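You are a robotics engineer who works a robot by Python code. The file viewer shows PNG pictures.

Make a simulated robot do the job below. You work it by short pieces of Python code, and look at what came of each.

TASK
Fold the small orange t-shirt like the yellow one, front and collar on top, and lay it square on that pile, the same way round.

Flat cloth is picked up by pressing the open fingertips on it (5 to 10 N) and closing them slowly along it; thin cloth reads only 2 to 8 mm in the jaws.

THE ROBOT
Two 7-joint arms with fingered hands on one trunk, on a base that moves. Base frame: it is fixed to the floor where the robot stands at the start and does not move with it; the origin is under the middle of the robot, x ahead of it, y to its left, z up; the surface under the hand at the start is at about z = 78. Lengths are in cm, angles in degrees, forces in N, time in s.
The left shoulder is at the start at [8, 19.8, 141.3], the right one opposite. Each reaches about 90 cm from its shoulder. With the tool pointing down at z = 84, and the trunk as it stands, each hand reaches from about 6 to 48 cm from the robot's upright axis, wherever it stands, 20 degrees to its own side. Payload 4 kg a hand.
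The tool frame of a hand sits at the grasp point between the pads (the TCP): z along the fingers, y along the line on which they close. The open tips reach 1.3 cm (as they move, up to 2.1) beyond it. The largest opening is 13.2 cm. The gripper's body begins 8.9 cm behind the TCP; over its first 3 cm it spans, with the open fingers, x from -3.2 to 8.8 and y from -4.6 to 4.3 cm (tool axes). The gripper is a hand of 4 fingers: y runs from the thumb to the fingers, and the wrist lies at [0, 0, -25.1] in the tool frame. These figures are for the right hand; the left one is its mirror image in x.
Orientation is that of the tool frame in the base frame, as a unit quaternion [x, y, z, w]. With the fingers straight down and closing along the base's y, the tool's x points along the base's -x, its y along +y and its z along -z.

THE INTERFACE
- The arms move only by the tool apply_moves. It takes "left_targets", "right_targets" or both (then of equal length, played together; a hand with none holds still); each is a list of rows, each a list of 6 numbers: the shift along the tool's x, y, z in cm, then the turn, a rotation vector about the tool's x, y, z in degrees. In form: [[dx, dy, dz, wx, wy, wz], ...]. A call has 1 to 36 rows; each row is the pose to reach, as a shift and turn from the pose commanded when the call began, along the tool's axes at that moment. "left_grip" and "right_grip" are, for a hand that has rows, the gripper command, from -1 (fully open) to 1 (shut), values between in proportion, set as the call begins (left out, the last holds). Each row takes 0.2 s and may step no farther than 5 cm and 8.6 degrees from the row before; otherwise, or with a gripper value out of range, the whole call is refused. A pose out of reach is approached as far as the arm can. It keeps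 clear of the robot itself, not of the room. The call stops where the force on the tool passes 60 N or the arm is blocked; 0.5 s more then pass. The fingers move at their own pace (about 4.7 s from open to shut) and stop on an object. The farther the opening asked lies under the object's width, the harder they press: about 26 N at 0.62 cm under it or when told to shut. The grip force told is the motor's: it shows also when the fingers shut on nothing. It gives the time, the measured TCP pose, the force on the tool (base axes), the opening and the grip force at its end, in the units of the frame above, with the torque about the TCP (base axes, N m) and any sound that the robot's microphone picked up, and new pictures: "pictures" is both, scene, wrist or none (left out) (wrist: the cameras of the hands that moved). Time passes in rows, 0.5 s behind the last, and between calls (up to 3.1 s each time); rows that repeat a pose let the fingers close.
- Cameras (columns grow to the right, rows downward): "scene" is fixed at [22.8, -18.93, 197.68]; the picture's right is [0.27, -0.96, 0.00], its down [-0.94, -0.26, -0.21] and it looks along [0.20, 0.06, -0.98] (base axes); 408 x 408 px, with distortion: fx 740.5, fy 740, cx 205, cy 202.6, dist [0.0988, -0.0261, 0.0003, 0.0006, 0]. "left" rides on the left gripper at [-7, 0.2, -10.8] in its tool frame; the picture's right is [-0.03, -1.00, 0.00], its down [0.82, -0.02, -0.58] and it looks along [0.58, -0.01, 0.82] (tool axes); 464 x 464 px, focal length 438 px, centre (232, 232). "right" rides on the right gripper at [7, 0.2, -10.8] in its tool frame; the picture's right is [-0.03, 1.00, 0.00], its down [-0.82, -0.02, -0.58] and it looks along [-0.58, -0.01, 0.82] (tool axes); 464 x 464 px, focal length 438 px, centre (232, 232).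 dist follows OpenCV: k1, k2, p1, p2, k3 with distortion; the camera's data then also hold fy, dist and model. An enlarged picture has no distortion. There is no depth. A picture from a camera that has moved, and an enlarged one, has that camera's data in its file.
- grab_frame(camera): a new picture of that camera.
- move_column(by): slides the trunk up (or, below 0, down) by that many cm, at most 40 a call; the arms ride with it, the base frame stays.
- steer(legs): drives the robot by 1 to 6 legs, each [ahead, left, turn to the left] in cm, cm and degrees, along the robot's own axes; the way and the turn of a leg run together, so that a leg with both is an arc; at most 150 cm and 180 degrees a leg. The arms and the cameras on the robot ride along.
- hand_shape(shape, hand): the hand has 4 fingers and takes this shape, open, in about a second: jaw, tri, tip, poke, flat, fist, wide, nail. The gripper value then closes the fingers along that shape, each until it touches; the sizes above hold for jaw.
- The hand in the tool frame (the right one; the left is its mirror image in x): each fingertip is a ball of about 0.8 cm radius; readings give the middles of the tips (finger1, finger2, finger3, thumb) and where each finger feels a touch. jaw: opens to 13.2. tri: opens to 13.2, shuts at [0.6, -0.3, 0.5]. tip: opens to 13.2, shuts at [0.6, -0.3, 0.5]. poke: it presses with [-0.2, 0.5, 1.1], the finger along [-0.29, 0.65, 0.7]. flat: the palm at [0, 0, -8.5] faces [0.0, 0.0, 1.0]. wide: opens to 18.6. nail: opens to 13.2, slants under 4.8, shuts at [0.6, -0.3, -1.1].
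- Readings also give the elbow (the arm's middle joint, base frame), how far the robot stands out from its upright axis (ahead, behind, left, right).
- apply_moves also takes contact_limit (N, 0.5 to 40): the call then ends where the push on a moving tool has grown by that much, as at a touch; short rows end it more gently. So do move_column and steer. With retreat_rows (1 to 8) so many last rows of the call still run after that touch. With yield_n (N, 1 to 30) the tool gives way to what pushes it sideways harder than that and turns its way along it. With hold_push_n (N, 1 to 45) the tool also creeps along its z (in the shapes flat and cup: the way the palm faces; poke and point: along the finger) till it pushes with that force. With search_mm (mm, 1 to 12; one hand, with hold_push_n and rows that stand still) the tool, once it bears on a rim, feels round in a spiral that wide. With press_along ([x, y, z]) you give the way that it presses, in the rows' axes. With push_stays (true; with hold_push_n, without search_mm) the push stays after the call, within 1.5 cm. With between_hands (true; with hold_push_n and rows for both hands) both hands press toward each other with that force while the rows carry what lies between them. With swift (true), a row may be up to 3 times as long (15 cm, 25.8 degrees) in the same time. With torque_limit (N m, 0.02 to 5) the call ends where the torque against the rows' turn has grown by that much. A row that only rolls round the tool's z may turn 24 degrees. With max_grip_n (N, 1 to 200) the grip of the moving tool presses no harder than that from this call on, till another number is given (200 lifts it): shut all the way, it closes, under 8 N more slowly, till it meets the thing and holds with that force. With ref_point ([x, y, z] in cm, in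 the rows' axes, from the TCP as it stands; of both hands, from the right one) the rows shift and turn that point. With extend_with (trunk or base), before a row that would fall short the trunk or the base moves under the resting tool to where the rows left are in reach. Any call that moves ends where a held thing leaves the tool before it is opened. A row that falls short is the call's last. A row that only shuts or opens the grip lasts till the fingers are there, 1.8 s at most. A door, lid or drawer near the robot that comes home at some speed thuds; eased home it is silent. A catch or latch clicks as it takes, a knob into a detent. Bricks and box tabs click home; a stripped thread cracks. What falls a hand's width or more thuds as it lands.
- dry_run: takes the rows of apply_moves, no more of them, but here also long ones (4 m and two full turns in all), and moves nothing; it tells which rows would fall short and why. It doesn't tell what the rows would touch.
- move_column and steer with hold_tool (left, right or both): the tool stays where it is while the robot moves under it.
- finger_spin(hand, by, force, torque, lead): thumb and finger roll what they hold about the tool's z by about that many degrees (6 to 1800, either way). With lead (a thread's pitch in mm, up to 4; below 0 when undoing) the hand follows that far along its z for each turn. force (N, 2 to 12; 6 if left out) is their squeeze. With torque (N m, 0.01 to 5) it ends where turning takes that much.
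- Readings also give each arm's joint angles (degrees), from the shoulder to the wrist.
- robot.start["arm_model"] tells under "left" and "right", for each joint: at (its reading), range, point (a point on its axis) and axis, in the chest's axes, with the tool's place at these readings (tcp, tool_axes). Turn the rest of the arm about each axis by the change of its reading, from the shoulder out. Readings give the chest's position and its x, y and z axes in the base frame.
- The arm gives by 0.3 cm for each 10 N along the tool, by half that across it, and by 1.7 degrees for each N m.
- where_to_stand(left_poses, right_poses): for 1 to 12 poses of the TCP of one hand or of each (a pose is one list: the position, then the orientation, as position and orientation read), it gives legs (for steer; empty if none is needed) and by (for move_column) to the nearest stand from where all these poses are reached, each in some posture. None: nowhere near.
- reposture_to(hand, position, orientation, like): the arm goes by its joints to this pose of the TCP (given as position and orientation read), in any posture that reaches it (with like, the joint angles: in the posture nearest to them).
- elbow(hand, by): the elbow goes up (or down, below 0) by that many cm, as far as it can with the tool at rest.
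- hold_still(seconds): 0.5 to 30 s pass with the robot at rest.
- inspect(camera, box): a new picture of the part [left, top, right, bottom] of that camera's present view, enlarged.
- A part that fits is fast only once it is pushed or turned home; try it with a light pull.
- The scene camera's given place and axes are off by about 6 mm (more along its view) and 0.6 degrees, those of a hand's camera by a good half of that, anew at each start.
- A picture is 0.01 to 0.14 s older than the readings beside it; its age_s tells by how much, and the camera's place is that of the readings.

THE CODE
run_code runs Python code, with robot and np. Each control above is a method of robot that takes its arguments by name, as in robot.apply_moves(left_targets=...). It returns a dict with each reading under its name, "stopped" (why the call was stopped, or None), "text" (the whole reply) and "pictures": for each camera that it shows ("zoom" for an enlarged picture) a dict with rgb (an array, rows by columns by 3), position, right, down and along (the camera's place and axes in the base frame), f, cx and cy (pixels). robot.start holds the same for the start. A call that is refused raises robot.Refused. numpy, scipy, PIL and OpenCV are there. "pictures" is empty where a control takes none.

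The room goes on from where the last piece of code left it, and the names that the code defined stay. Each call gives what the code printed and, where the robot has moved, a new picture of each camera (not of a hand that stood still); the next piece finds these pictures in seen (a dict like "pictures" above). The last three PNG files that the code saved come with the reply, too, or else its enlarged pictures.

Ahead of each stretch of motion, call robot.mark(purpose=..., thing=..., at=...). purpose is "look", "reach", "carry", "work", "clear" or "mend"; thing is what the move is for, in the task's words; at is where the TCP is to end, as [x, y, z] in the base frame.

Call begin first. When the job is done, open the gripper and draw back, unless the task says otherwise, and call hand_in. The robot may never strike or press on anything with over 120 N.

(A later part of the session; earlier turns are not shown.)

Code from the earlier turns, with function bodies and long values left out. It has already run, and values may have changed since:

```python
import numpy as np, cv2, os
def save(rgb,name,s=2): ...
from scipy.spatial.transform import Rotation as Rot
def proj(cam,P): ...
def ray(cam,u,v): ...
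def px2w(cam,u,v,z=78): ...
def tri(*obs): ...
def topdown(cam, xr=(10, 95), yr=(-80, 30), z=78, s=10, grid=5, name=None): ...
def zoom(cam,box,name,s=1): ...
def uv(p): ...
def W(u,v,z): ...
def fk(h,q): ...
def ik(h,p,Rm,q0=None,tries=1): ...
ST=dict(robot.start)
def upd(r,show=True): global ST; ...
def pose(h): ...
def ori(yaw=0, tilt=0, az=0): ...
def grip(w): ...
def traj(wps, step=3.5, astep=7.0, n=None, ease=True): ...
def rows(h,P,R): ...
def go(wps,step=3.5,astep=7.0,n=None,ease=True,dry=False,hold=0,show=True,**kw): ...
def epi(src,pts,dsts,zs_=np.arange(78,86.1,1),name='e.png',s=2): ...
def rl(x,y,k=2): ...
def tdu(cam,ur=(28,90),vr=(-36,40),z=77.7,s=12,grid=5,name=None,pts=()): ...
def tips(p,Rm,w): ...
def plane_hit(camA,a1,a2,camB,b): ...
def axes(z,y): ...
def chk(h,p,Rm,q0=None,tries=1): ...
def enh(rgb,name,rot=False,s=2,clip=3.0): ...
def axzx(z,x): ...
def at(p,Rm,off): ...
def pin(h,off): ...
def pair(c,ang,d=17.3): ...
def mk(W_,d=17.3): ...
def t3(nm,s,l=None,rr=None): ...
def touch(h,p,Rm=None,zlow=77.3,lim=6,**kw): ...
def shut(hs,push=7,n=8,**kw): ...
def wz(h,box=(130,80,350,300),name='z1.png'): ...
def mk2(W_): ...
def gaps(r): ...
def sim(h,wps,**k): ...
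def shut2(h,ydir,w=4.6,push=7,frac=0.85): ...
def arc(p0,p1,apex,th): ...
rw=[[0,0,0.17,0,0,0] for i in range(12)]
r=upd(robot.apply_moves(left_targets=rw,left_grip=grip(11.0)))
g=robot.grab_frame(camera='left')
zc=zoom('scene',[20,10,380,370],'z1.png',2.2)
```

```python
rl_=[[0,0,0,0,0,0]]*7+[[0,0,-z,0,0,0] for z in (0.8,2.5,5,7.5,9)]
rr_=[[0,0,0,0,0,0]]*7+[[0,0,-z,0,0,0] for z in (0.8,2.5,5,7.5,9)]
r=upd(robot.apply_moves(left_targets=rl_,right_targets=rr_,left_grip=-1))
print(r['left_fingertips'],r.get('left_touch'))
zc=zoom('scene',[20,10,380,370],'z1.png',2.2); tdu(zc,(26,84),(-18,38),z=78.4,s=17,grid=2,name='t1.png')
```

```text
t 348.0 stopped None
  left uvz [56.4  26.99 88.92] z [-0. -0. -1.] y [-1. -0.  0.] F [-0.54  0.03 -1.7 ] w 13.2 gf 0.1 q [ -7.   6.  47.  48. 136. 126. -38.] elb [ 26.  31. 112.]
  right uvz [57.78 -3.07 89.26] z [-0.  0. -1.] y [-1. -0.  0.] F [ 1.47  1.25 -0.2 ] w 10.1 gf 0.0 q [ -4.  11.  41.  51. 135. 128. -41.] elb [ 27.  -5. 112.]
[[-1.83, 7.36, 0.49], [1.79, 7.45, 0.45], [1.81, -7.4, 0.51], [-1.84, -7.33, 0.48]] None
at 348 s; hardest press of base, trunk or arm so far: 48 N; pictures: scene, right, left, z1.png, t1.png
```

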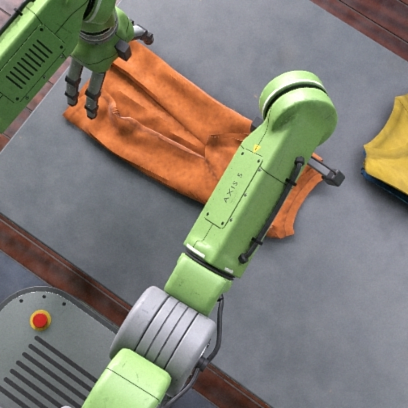

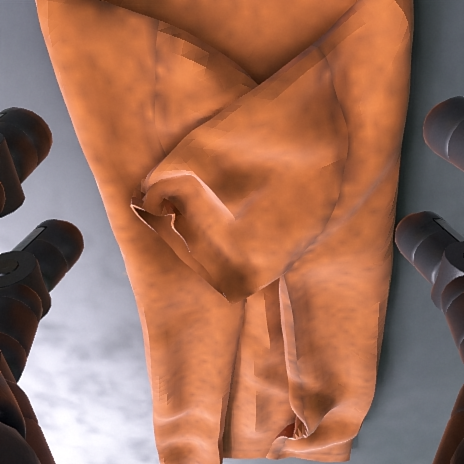

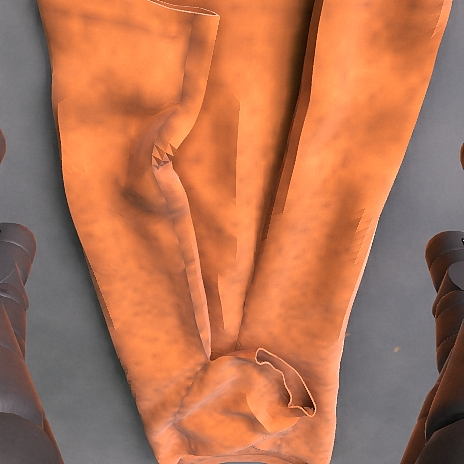

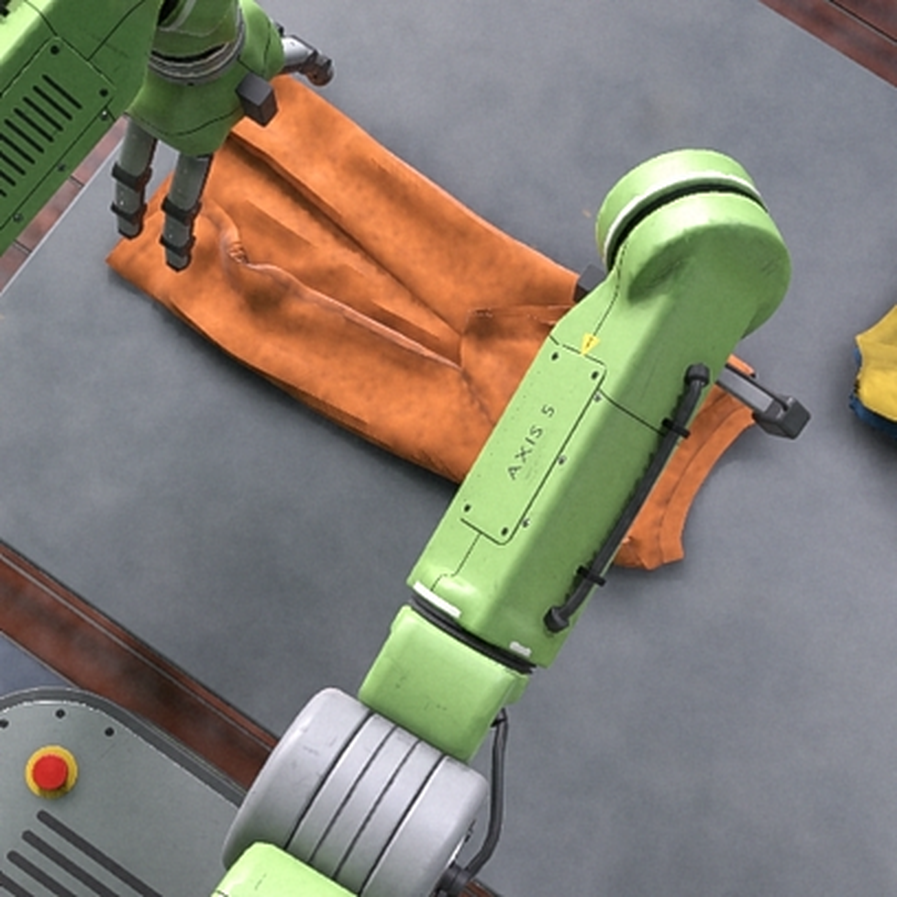

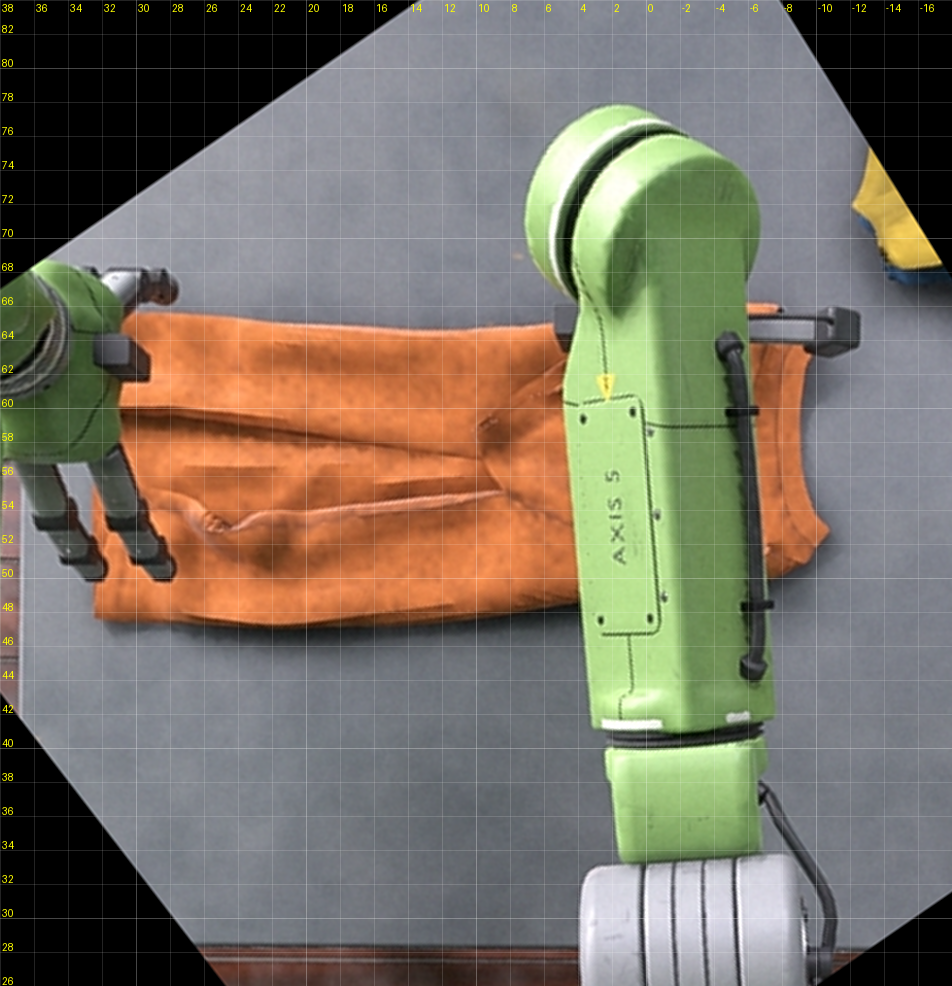

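```python
zc=zoom('scene',[240,130,400,290],'z1.png',2); tdu(zc,(44,76),(-20,4),z=78.6,s=30,grid=2,name='t1.png')
print(ori(0).as_matrix().T.round(2), uv(ori(0).apply([1,0,0])))
# right: far pair is at -x (yaw 0: x=-u); left: near pair is at +x
oRf=(-1.8,0,.5); oLn=(1.8,0,.5)
for ch in [(5.5,6,136),(5.5,6,130)]:
    print('chest',ch)
    sim('left',[((60,8,90),ori(45,12,0)),at((64.3,-8.2,79.1),ori(0,15,0),oLn),at((64.0,0,93),ori(0,28,-20),oLn),at((63.5,11.5,97),ori(0,30,-25),oLn),at((63.5,23,93),ori(0,28,-40),oLn),at((63.5,30.5,81.5),ori(0,25,-70),oLn)],chest=ch,p0=np.array([61.7,20,89]),r0=pose('left')[1])
    sim('right',[at((51.8,-8.6,79.1),ori(0,0,0),oRf),at((51.8,-8.6,80.5),ori(0,32,70),oRf),at((51.5,0,93),ori(0,35,55),oRf),at((51,11.5,97),ori(0,38,55),oRf),at((50.5,23,93),ori(0,35,60),oRf),at((50,30.5,81.5),ori(0,28,70),oRf)],chest=ch,p0=np.array([63,-10,89]),r0=pose('right')[1])
```

```text
[[-0.95  0.33  0.  ]
 [ 0.33  0.95  0.  ]
 [ 0.    0.   -1.  ]] [-1. -0.  0.]
chest (5.5, 6, 136)
left [60.  8. 90.] maxerr 0.0 end 0.0 q [-23.  -1.  50.  55. 138. 113. -60.] elbow [ 27.  20. 111.] wrist [ 55.   8. 115.]
left [65.9 -8.2 80. ] maxerr 0.7 end 0.7 q [-37.  61. -12.  19. 152.  65. -66.] elbow [ 37.   8. 119.] wrist [ 59.  -8. 105.]
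left [65.4  0.1 94.2] maxerr 0.0 end 0.0 q [-28.  15.  19.  78. 144. 102. -95.] elbow [ 28.  18. 108.] wrist [ 54.   4. 116.]
left [64.9 11.7 98.2] maxerr 0.0 end 0.0 q [ -13.    5.   27.   90.  149.  113. -113.] elbow [ 26.  23. 107.] wrist [ 53.  17. 120.]
left [65.  23.3 94.1] maxerr 0.0 end 0.0 q [   6.    7.   24.   84.  161.  116. -130.] elbow [ 27.  27. 107.] wrist [ 56.  31. 116.]
left [65.2 30.8 82.2] maxerr 3.1 end 3.1 q [  15.   35.  -12.   73.  162.  116. -142.] elbow [ 32.  31. 108.] wrist [ 62.  39. 107.]
right [50.  -8.6 79.6] maxerr 0.0 end 0.0 q [ -8.  -9.  29.  77. 140. 119.  57.] elbow [ 20. -13. 105.] wrist [ 50.  -9. 105.]
right [49.9 -8.8 80.6] maxerr 4.5 end 4.5 q [ 11.   7. -12. 108. 162. 126.  39.] elbow [ 17. -14. 102.] wrist [ 47. -20. 105.]
right [49.6 -0.1 92.8] maxerr 4.2 end 1.7 q [ -5.   1. -12. 132. 162. 121.  62.] elbow [ 14. -14. 102.] wrist [ 42. -11. 115.]
right [49.1 11.4 96.8] maxerr 1.6 end 0.1 q [-25.   4. -12. 133. 162. 111.  85.] elbow [ 16. -13. 102.] wrist [ 40.  -1. 117.]
right [48.6 22.9 92.9] maxerr 0.0 end 0.0 q [-40.  15. -15. 116. 160. 100. 102.] elbow [ 19.  -8. 103.] wrist [ 41.  10. 113.]
right [48.1 30.3 81.7] maxerr 2.1 end 2.1 q [-49.  25. -12.  83. 162.  85. 115.] elbow [ 23.  -3. 105.] wrist [ 43.  21. 105.]
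chest (5.5, 6, 130)
left [60.  8. 90.] maxerr 0.0 end 0.0 q [-23.  -3.  61.  53. 132. 123. -66.] elbow [ 27.  20. 107.] wrist [ 55.   8. 115.]
left [65.9 -8.2 80. ] maxerr 0.0 end 0.0 q [-37.  43.  16.  23. 147.  83. -75.] elbow [ 35.   9. 112.] wrist [ 59.  -8. 104.]
left [65.4  0.1 94.2] maxerr 0.0 end 0.0 q [-28.   3.  54.  57. 143. 104. -96.] elbow [ 28.  18. 107.] wrist [ 54.   4. 116.]
left [64.9 11.7 98.2] maxerr 0.0 end 0.0 q [ -13.   -9.   64.   66.  149.  113. -113.] elbow [ 26.  23. 107.] wrist [ 53.  17. 120.]
left [65.  23.3 94.1] maxerr 0.0 end 0.0 q [   6.   -7.   61.   60.  161.  117. -130.] elbow [ 27.  27. 107.] wrist [ 56.  31. 116.]
left [65.2 30.8 82.2] maxerr 0.2 end 0.2 q [  17.   36.  -12.   78.  162.  124. -145.] elbow [ 32.  32. 102.] wrist [ 62.  41. 105.]
right [50.  -8.6 79.6] maxerr 0.0 end 0.0 q [ -8. -11.  35.  83. 129. 135.  47.] elbow [ 20. -13. 100.] wrist [ 50.  -9. 105.]
right [49.9 -8.8 80.6] maxerr 1.7 end 1.7 q [ 13.   6. -12. 116. 162. 133.  38.] elbow [ 17. -14.  96.] wrist [ 46. -21. 103.]
right [49.6 -0.1 92.8] maxerr 1.4 end 0.0 q [ -3.   3. -10. 137. 158. 133.  58.] elbow [ 16. -13.  96.] wrist [ 41. -12. 113.]
right [49.1 11.4 96.8] maxerr 0.0 end 0.0 q [-25.   8.  -8. 137. 153. 128.  78.] elbow [ 19. -11.  97.] wrist [ 40.  -1. 117.]
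right [48.6 22.9 92.9] maxerr 0.0 end 0.0 q [-40.  18. -11. 121. 153. 115.  96.] elbow [21. -7. 98.] wrist [ 41.  10. 113.]
right [48.1 30.3 81.7] maxerr 0.1 end 0.1 q [-47.  26. -12.  92. 162.  95. 109.] elbow [23. -3. 99.] wrist [ 44.  19. 104.]
at 348 s; hardest press of base, trunk or arm so far: 48 N; pictures: z1.png, t1.png
```

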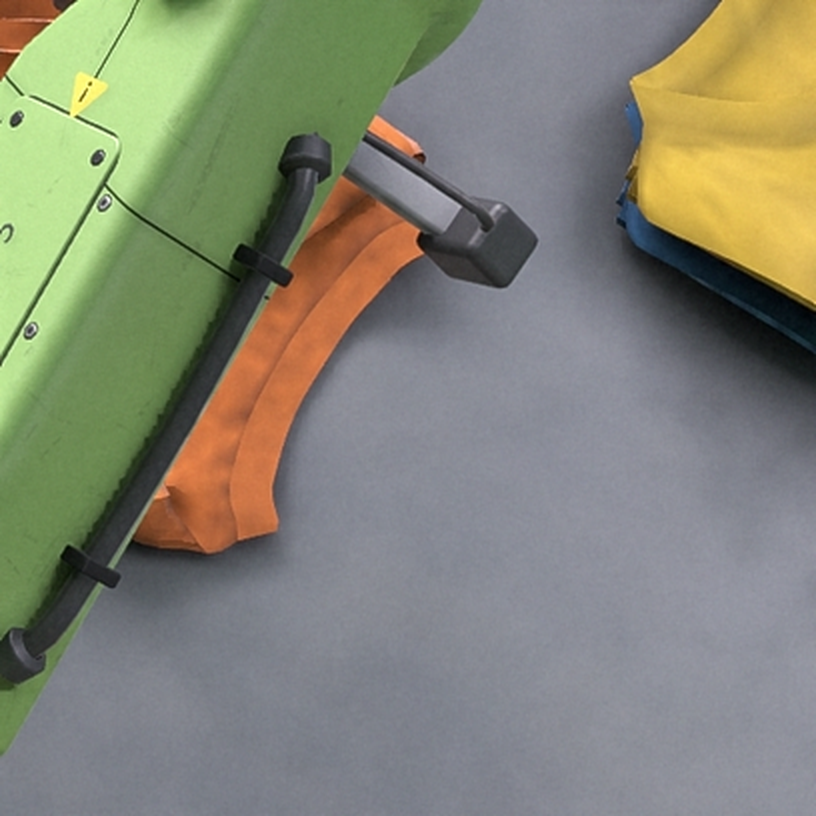

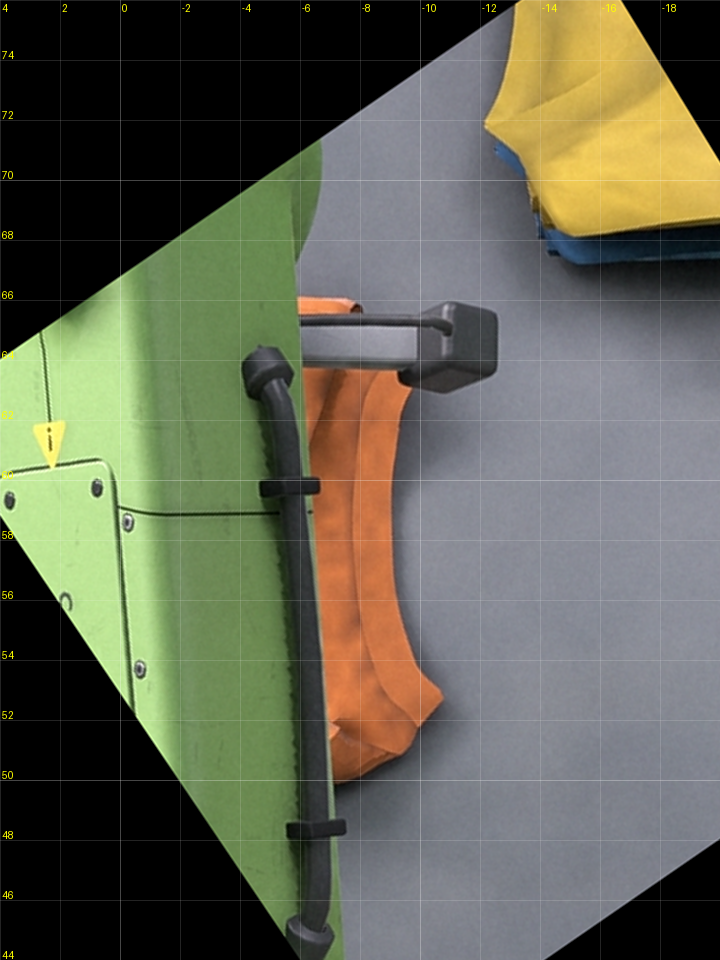

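```python
rx,ry,hd=ST['robot x, y, heading'];c0=uv([rx,ry,0]);print(c0,hd)
du,dv=5.4-c0[0],7-c0[1]
wl=[((60-du,9-dv,95),ori(20,12,-10))]
wr=[((50-du,-8.4-dv,91),ori(0,0,0))]
r=go({'left':wl,'right':wr},step=3,dry=True)
if 'every row' in r['text']:
    robot.mark(purpose='reach',thing='orange t-shirt',at=W(50,-8.4,79.8).tolist())
    r=go({'left':wl,'right':wr},step=3,left_grip=grip(4.6),right_grip=grip(4.6),show=False)
    if not r['stopped']:
        r=upd(robot.steer(legs=[[float(du),float(dv),0]]),False)
    if not r['stopped']:
        r=upd(robot.move_column(by=-6))
    print(r['stopped'],uv(list(ST['robot x, y, heading'][:2])+[0]),ST['robot x, y, heading'],ST['chest position'])
    zc=zoom('scene',[20,10,380,370],'z1.png',2.2); tdu(zc,(26,84),(-18,38),z=78.4,s=17,grid=2,name='t1.png')
```

```text
[ 0.32 13.09  0.  ] -18.6
15 rows: every row is in reach
left fingertips at the last pose, as now bent (base frame): [[58.6, 3.7, 94.1], [55.1, 3.6, 93.4], [55.2, -11.1, 94.9], [58.8, -11.0, 95.6]]
right fingertips at the last pose, as now bent (base frame): [[41.9, -10.6, 90.5], [45.3, -11.7, 90.4], [41.5, -22.8, 90.4], [38.1, -21.7, 90.5]]
t 354.5 stopped None
  left uvz [59.95  8.75 89.12] z [ 0.2  -0.03 -0.98] y [-0.33  0.94 -0.1 ] F [-0.58 -1.68  0.  ] w 4.62 gf 0.0 q [-22.  -5.  61.  54. 136. 121. -90.] elb [ 27.  21. 107.]
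  right uvz [49.94 -8.42 85.02] z [ 0. -0. -1.] y [ 0.  1. -0.] F [0.41 0.35 1.2 ] w 4.66 gf 0.0 q [ -7. -15.  45.  84. 117. 151.  35.] elb [ 21. -12. 101.]
None [5.45 7.29 0.  ] [7.53, 5.12, -19.0] [7.66, 4.54, 130.0]
at 354 s; hardest press of base, trunk or arm so far: 48 N; pictures: scene, right, left, z1.png, t1.png
```

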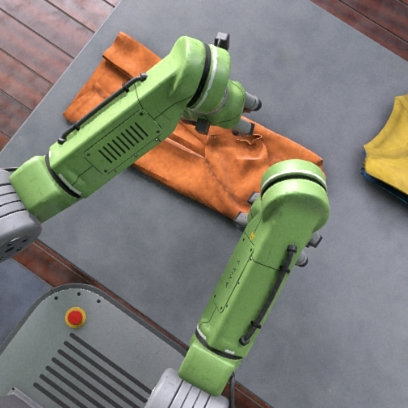

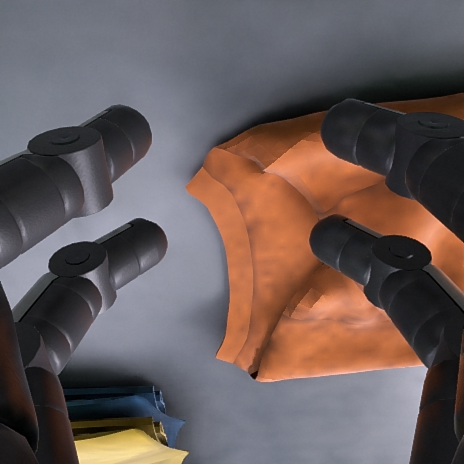

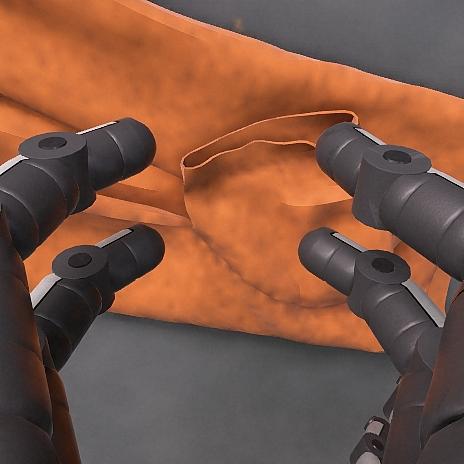

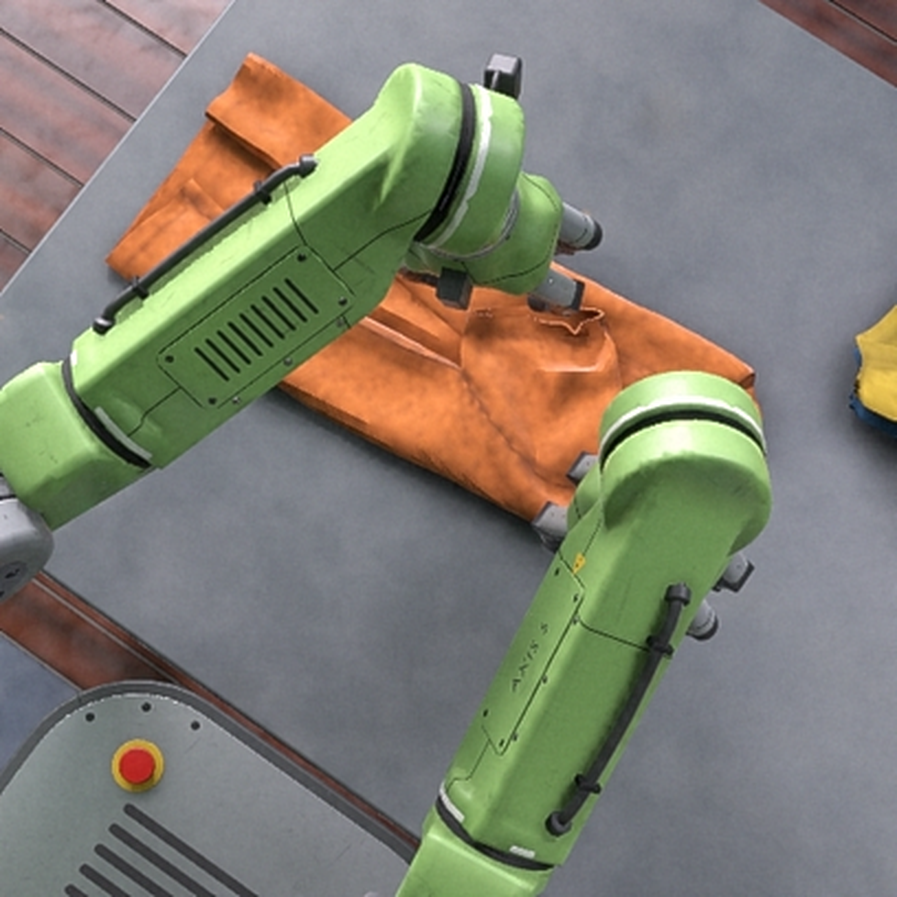

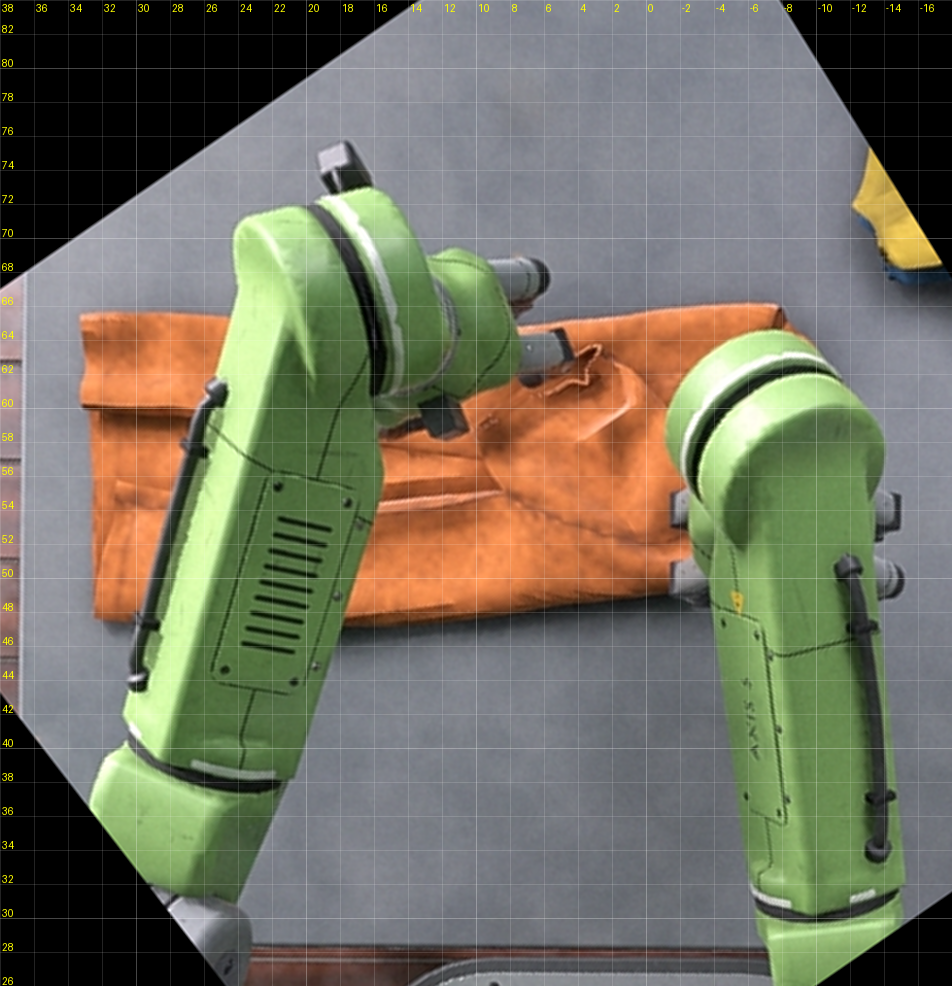

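```python
z=zoom('right',[130,80,430,420],'z1.png',1.6)
tdu(z,(46,70),(-16,2),z=78.7,s=40,grid=1,name='t1.png',pts=[(51.7,-5.6),(51.7,-11.8),(64.2,-4.7),(64.2,-10.9)])
```

```text
at 354 s; hardest press of base, trunk or arm so far: 48 N; pictures: z1.png, t1.png
```

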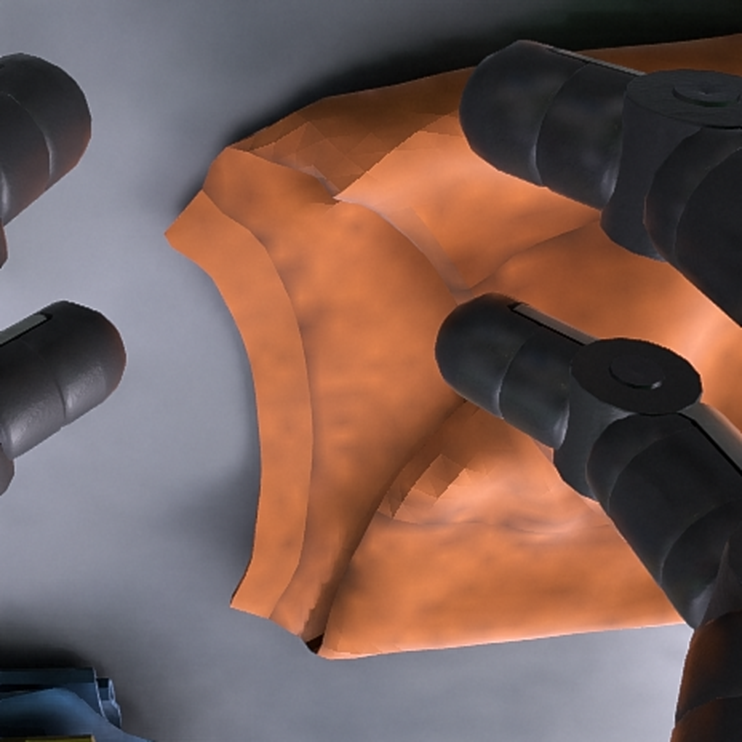

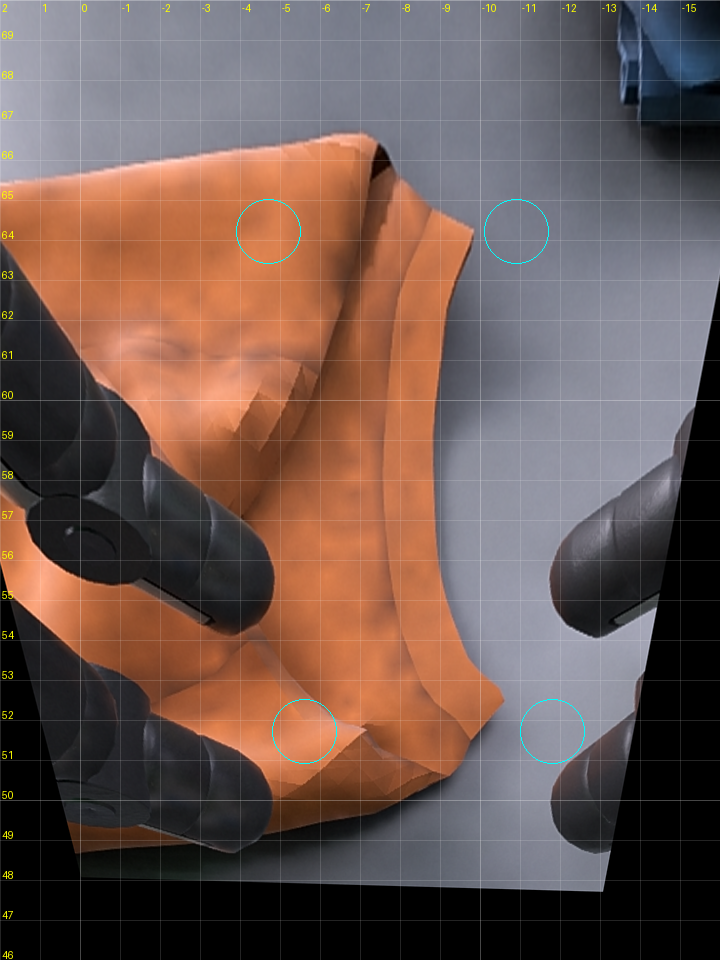

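```python
robot.mark(purpose='reach',thing='orange t-shirt',at=W(49.2,-8.5,79.6).tolist())
Rr=ori(0,3.5,120)
r=go({'right':[((49.2,-8.5,81.0),Rr)]},step=2,show=False)
r=touch('right',(49.2,-8.5),Rr)
print(ST['right_fingertips'],r.get('right_touch'))
wz('right',(100,60,400,360),'z1.png')
```

```text
t 357.1 stopped stopped in row 5 (right hand): the force on the tool changed by as much as was asked; the commanded pose now lies on the row's line, as far along as the tool got
  left uvz [59.97  8.79 88.97] z [ 0.2  -0.03 -0.98] y [-0.33  0.94 -0.1 ] F [ 0.1 -0.6 -0.7] w 4.62 gf 0.1 q [-22.  -5.  61.  53. 136. 121. -90.] elb [ 27.  21. 107.]
  right uvz [49.24 -8.5  79.65] z [-0.03  0.05 -1.  ] y [0.   1.   0.05] F [0.06 0.13 3.4 ] w 4.6 gf 0.0 q [ -5. -11.  33.  86. 130. 139.  43.] elb [ 20. -12.  99.]
STOP stopped in row 5 (right hand): the force on the tool changed by as much as was asked; the commanded pose now lies on the row's line, as far along as the tool got
[[1.81, 3.07, 0.49], [-1.78, 3.09, 0.47], [-1.84, -3.1, 0.54], [1.77, -3.13, 0.45]] None
at 357 s; hardest press of base, trunk or arm so far: 48 N; pictures: scene, right, z1.png
```

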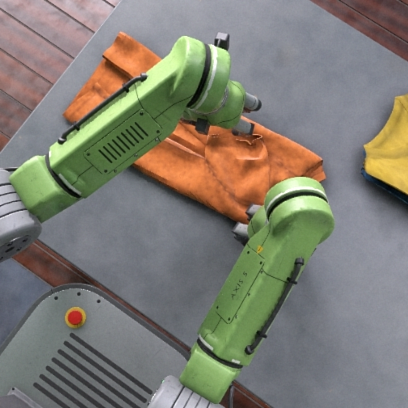

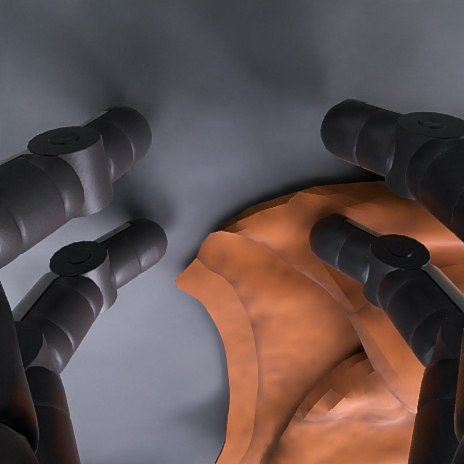

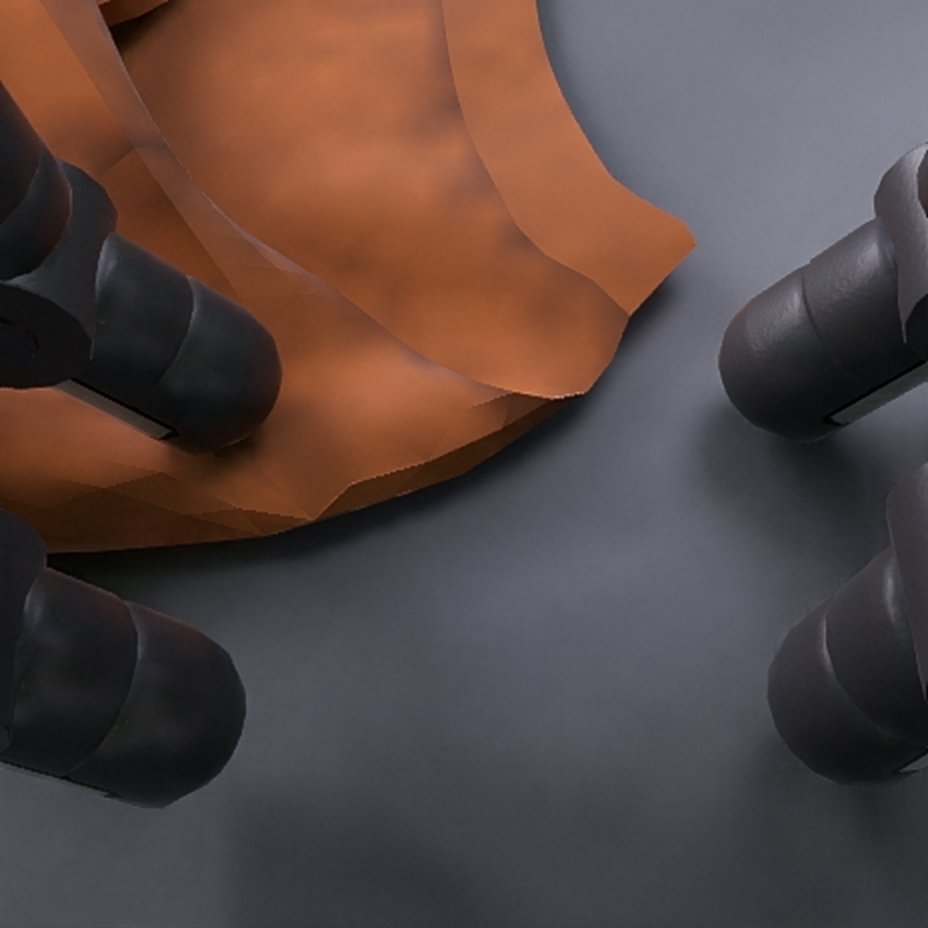

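```python
def shut2(h,ydir,w=4.6,push=7,frac=0.85,**kw):
    n=int(round(w/13.2*4.7/0.2));d=ydir*w/2*frac
    rws=[[0,d*min(1,(i+1)/n),0,0,0,0] for i in range(n+2)]
    r=upd(robot.apply_moves(**{h+'_targets':rws,h+'_grip':1},hold_push_n=push,**kw));gaps(r);return r
r=shut2('right',+1,push=6,frac=0.7,max_grip_n=16)
print(ST['right_fingertips'],r.get('right_touch'))
wz('right',(120,110,360,350),'z1.png')
```

```text
t 359.6 stopped None
  left uvz [59.92  8.81 88.99] z [ 0.2  -0.03 -0.98] y [-0.33  0.94 -0.1 ] F [ 0.93 -1.16 -0.6 ] w 4.62 gf 0.0 q [-22.  -5.  61.  53. 136. 121. -90.] elb [ 27.  21. 107.]
  right uvz [49.26 -6.98 79.72] z [-0.03  0.05 -1.  ] y [0.   1.   0.05] F [ 0.39 -0.82  4.7 ] w 0.0 gf 16.4 q [ -7. -11.  32.  86. 130. 139.  45.] elb [ 20. -12.  99.]
left gaps [6.17 5.96]
right gaps [1.17 0.98]
[[1.76, 0.7, 0.69], [-1.9, 0.66, 0.49], [-1.84, -0.32, 0.64], [1.79, -0.47, 0.67]] None
at 360 s; hardest press of base, trunk or arm so far: 48 N; pictures: scene, right, z1.png
```

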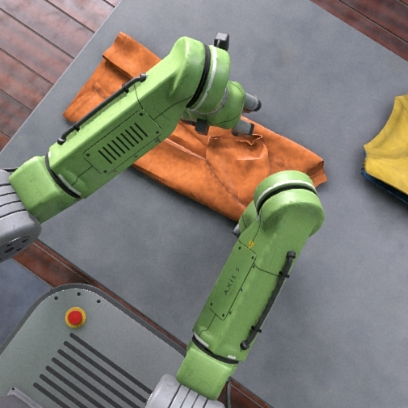

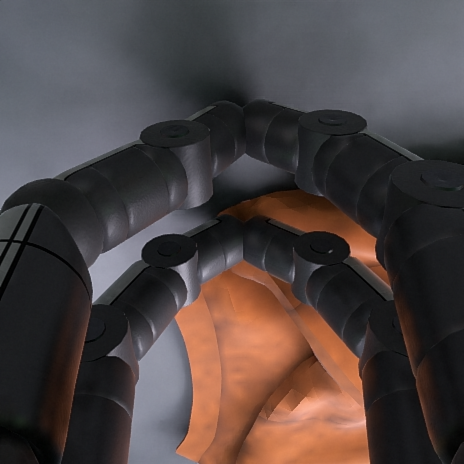

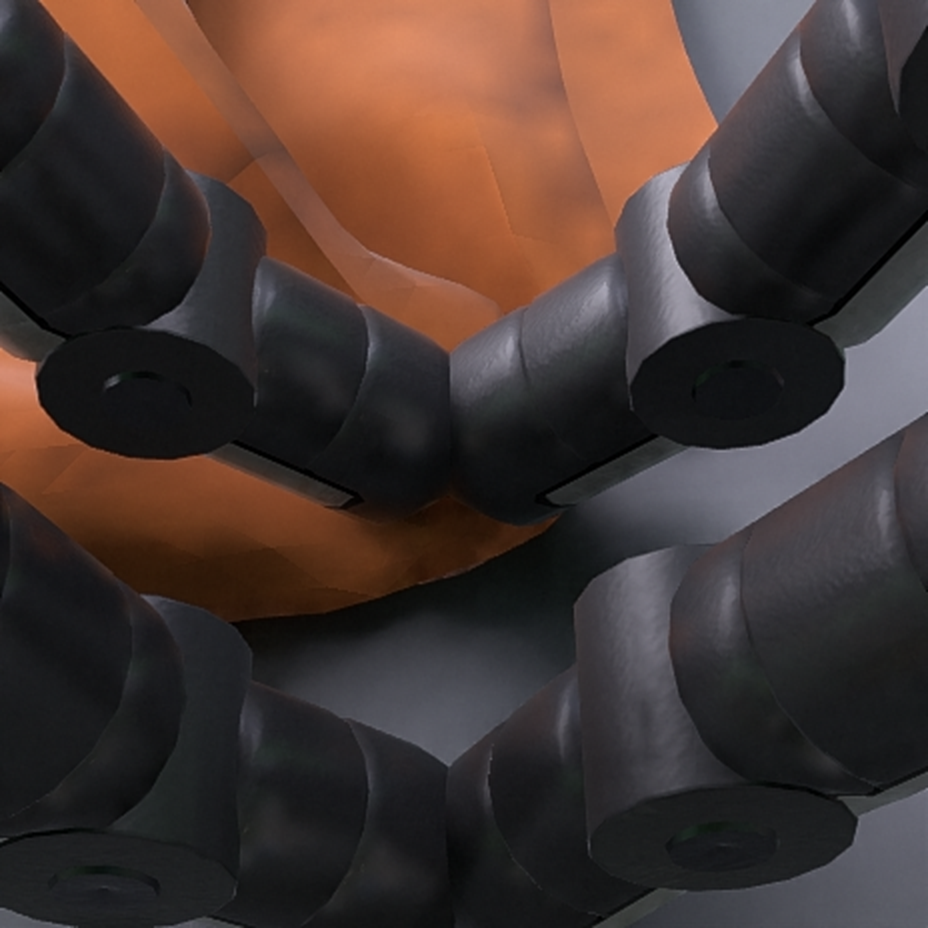

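```python
robot.mark(purpose='mend',thing='orange t-shirt',at=W(49.2,-8.3,79.6).tolist())
Rr=ori(0,7.5,108)
r=go({'right':[((49.25,-7.2,81.3),None),((49.2,-8.3,81.3),Rr)]},n=8,ease=False,right_grip=grip(4.8))
z=zoom('right',[130,80,430,420],'z1.png',1.6)
tdu(z,(46,60),(-14,0),z=78.7,s=50,grid=1,name='t1.png')
```

```text
t 361.9 stopped None
  left uvz [59.95  8.79 88.99] z [ 0.2  -0.03 -0.98] y [-0.33  0.94 -0.1 ] F [ 0.93 -1.16 -0.4 ] w 4.62 gf 0.1 q [-22.  -5.  61.  54. 136. 121. -90.] elb [ 27.  21. 107.]
  right uvz [49.17 -8.32 81.14] z [-0.05  0.13 -0.99] y [-0.    0.99  0.13] F [0.47 0.16 0.6 ] w 4.73 gf 0.0 q [ -2. -12.  35.  85. 131. 144.  37.] elb [ 20. -13. 100.]
at 362 s; hardest press of base, trunk or arm so far: 48 N; pictures: scene, right, z1.png, t1.png
```

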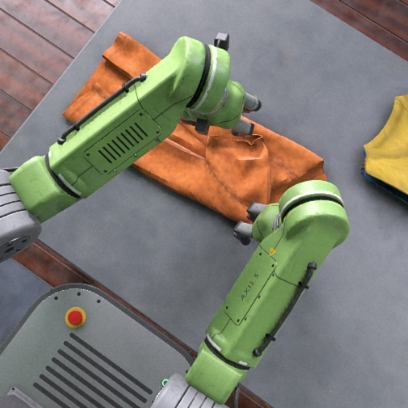

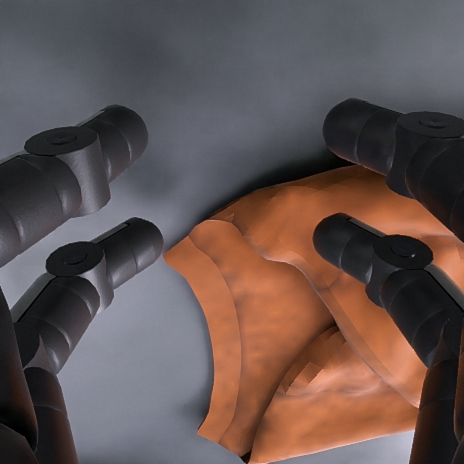

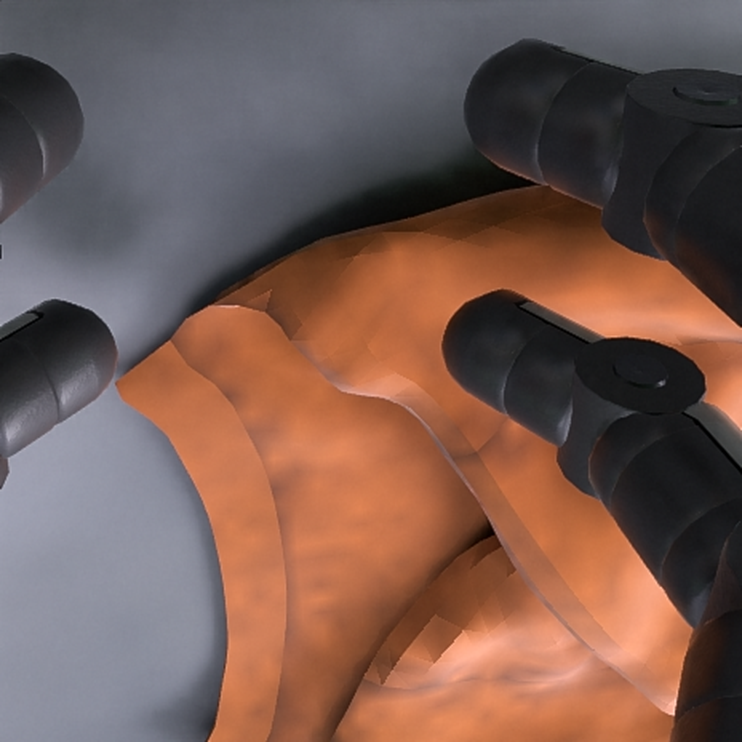

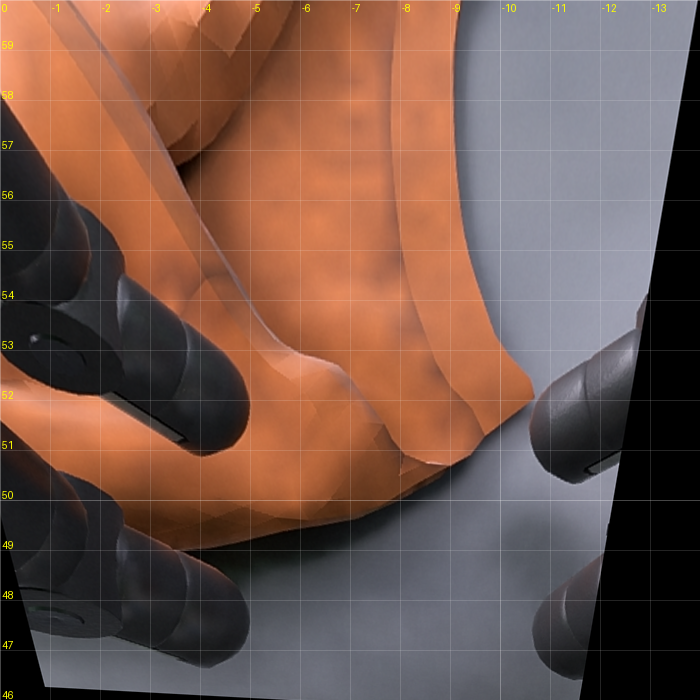

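```python
def shut3(h,ydir,w=4.8,push=8,frac=0.6,dt=6,**kw):
    # closes while shifting inward and rolling so that the outer tips stay on the table
    n=int(round(w/13.2*4.7/0.2));d=ydir*w/2*frac
    rws=[[0,d*min(1,(i+1)/n),0,-ydir*dt*min(1,(i+1)/n),0,0] for i in range(n+3)]
    R0=pose(h)[1];print('end y axis',uv((R0*Rot.from_rotvec(np.radians(rws[-1][3:]))).apply([0,1,0])))
    r=upd(robot.apply_moves(**{h+'_targets':rws,h+'_grip':1},hold_push_n=push,**kw));gaps(r);return r
print(uv((ori(0)*Rot.from_rotvec(np.radians([-6,0,0]))).apply([0,1,0])))
r=touch('right',(49.5,-8.4),Rr)
print(ST['right_fingertips'])
r=shut3('right',+1)
print(ST['right_fingertips'],r.get('right_touch'))
wz('right',(120,110,360,350),'z1.png')
```

```text
[-0.    0.99  0.1 ]
t 363.4 stopped stopped in row 5 (right hand): the force on the tool changed by as much as was asked; the commanded pose now lies on the row's line, as far along as the tool got
  left uvz [59.97  8.8  88.97] z [ 0.2  -0.03 -0.98] y [-0.33  0.94 -0.1 ] F [ 0.83 -1.19 -0.5 ] w 4.62 gf 0.0 q [-22.  -5.  61.  54. 136. 121. -90.] elb [ 27.  21. 107.]
  right uvz [49.36 -8.33 79.85] z [-0.04  0.12 -0.99] y [-0.    0.99  0.12] F [1.03 0.99 2.2 ] w 4.75 gf 0.0 q [ -2. -11.  32.  85. 133. 140.  40.] elb [ 20. -13.  99.]
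STOP stopped in row 5 (right hand): the force on the tool changed by as much as was asked; the commanded pose now lies on the row's line, as far along as the tool got
[[1.82, 3.22, 0.61], [-1.77, 3.15, 0.51], [-1.79, -3.26, 0.51], [1.76, -3.2, 0.5]]
end y axis [0.   0.97 0.23]
t 366.3 stopped None
  left uvz [59.91  8.79 89.  ] z [ 0.2  -0.03 -0.98] y [-0.33  0.94 -0.1 ] F [ 1.15 -0.87 -0.5 ] w 4.62 gf 0.0 q [-22.  -5.  61.  53. 136. 121. -90.] elb [ 27.  21. 107.]
  right uvz [49.35 -6.79 79.77] z [-0.04  0.23 -0.97] y [0.   0.97 0.23] F [-0.04 -2.02  5.6 ] w 0.0 gf 16.2 q [ -0. -10.  30.  86. 141. 138.  42.] elb [ 20. -13.  99.]
left gaps [6.17 5.96]
right gaps [1.06 1.35]
[[1.84, 0.83, 0.67], [-1.77, 0.59, 0.63], [-1.82, -0.76, 0.66], [1.79, -0.23, 0.63]] None
at 366 s; hardest press of base, trunk or arm so far: 48 N; pictures: scene, right, z1.png
```

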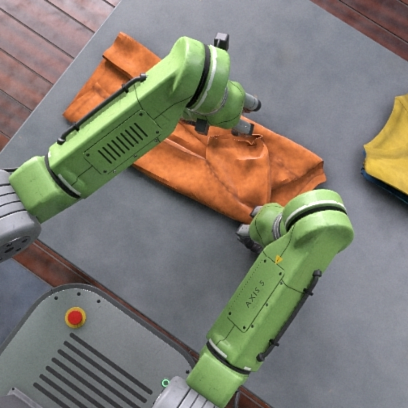

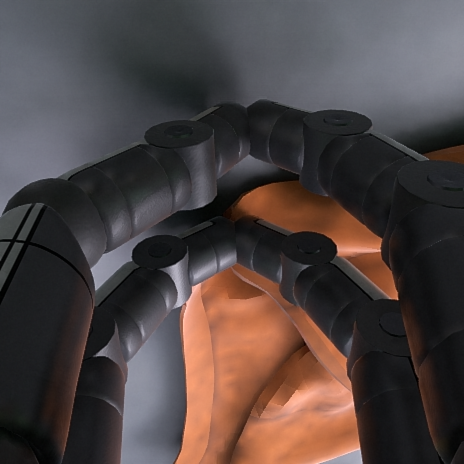

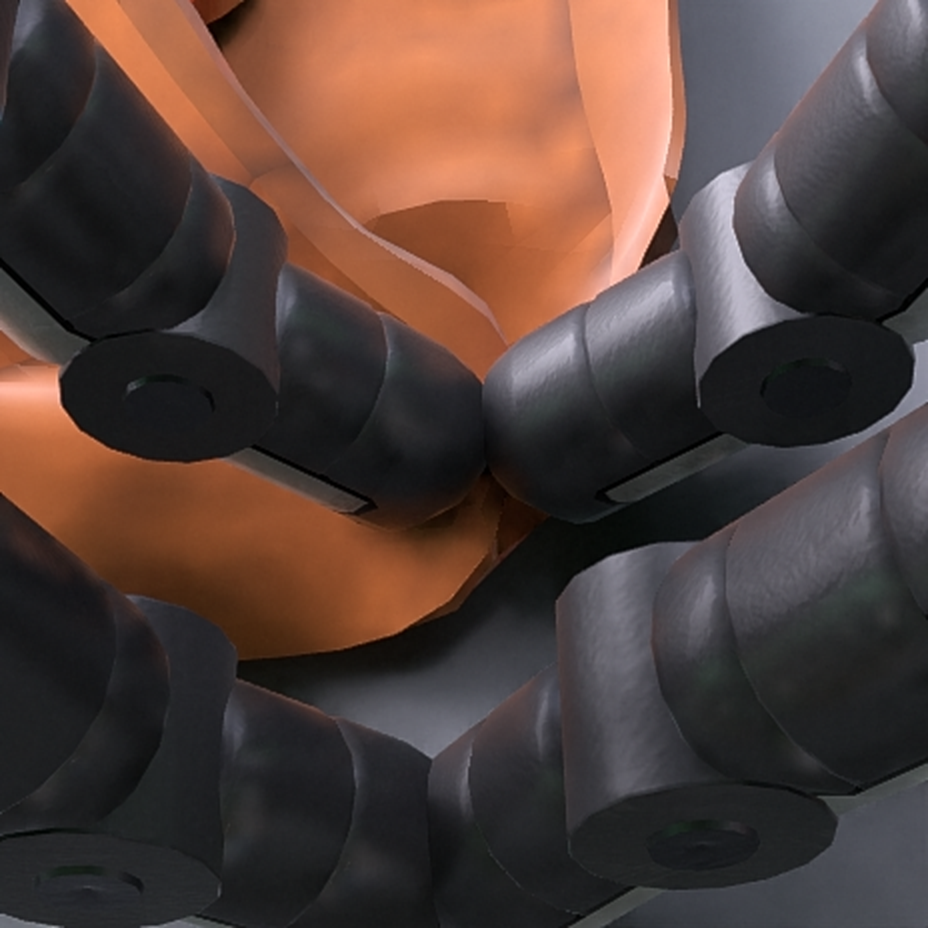

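```python
pp=uv(pose('right')[0]+pose('right')[1].apply(oRf));print(pp)
robot.mark(purpose='work',thing='orange t-shirt',at=W(49.6,-6.5,82).tolist())
r=go({'right':[at((pp[0],pp[1]+0.2,81.0),ori(0,14,80),oRf),at((pp[0],pp[1]+0.4,82.4),ori(0,20,50),oRf)]},step=0.7,astep=4)
gaps(r)
wz('right',(120,110,360,350),'z1.png')
```

```text
[51.13 -6.67 79.22]
t 368.3 stopped None
  left uvz [59.95  8.79 88.98] z [ 0.2  -0.03 -0.98] y [-0.33  0.94 -0.1 ] F [ 1.14 -0.56 -0.1 ] w 4.62 gf 0.0 q [-22.  -5.  61.  53. 136. 121. -90.] elb [ 27.  21. 107.]
  right uvz [49.21 -6.26 82.21] z [ 0.22  0.26 -0.94] y [-0.03  0.96  0.26] F [1.17 0.3  0.9 ] w 0.0 gf 8.5 q [ -0. -19.  27. 104. 154. 122.  52.] elb [ 14. -13.  98.]
left gaps [6.17 5.96]
right gaps [1.35 1.35]
at 368 s; hardest press of base, trunk or arm so far: 48 N; pictures: scene, right, z1.png
```

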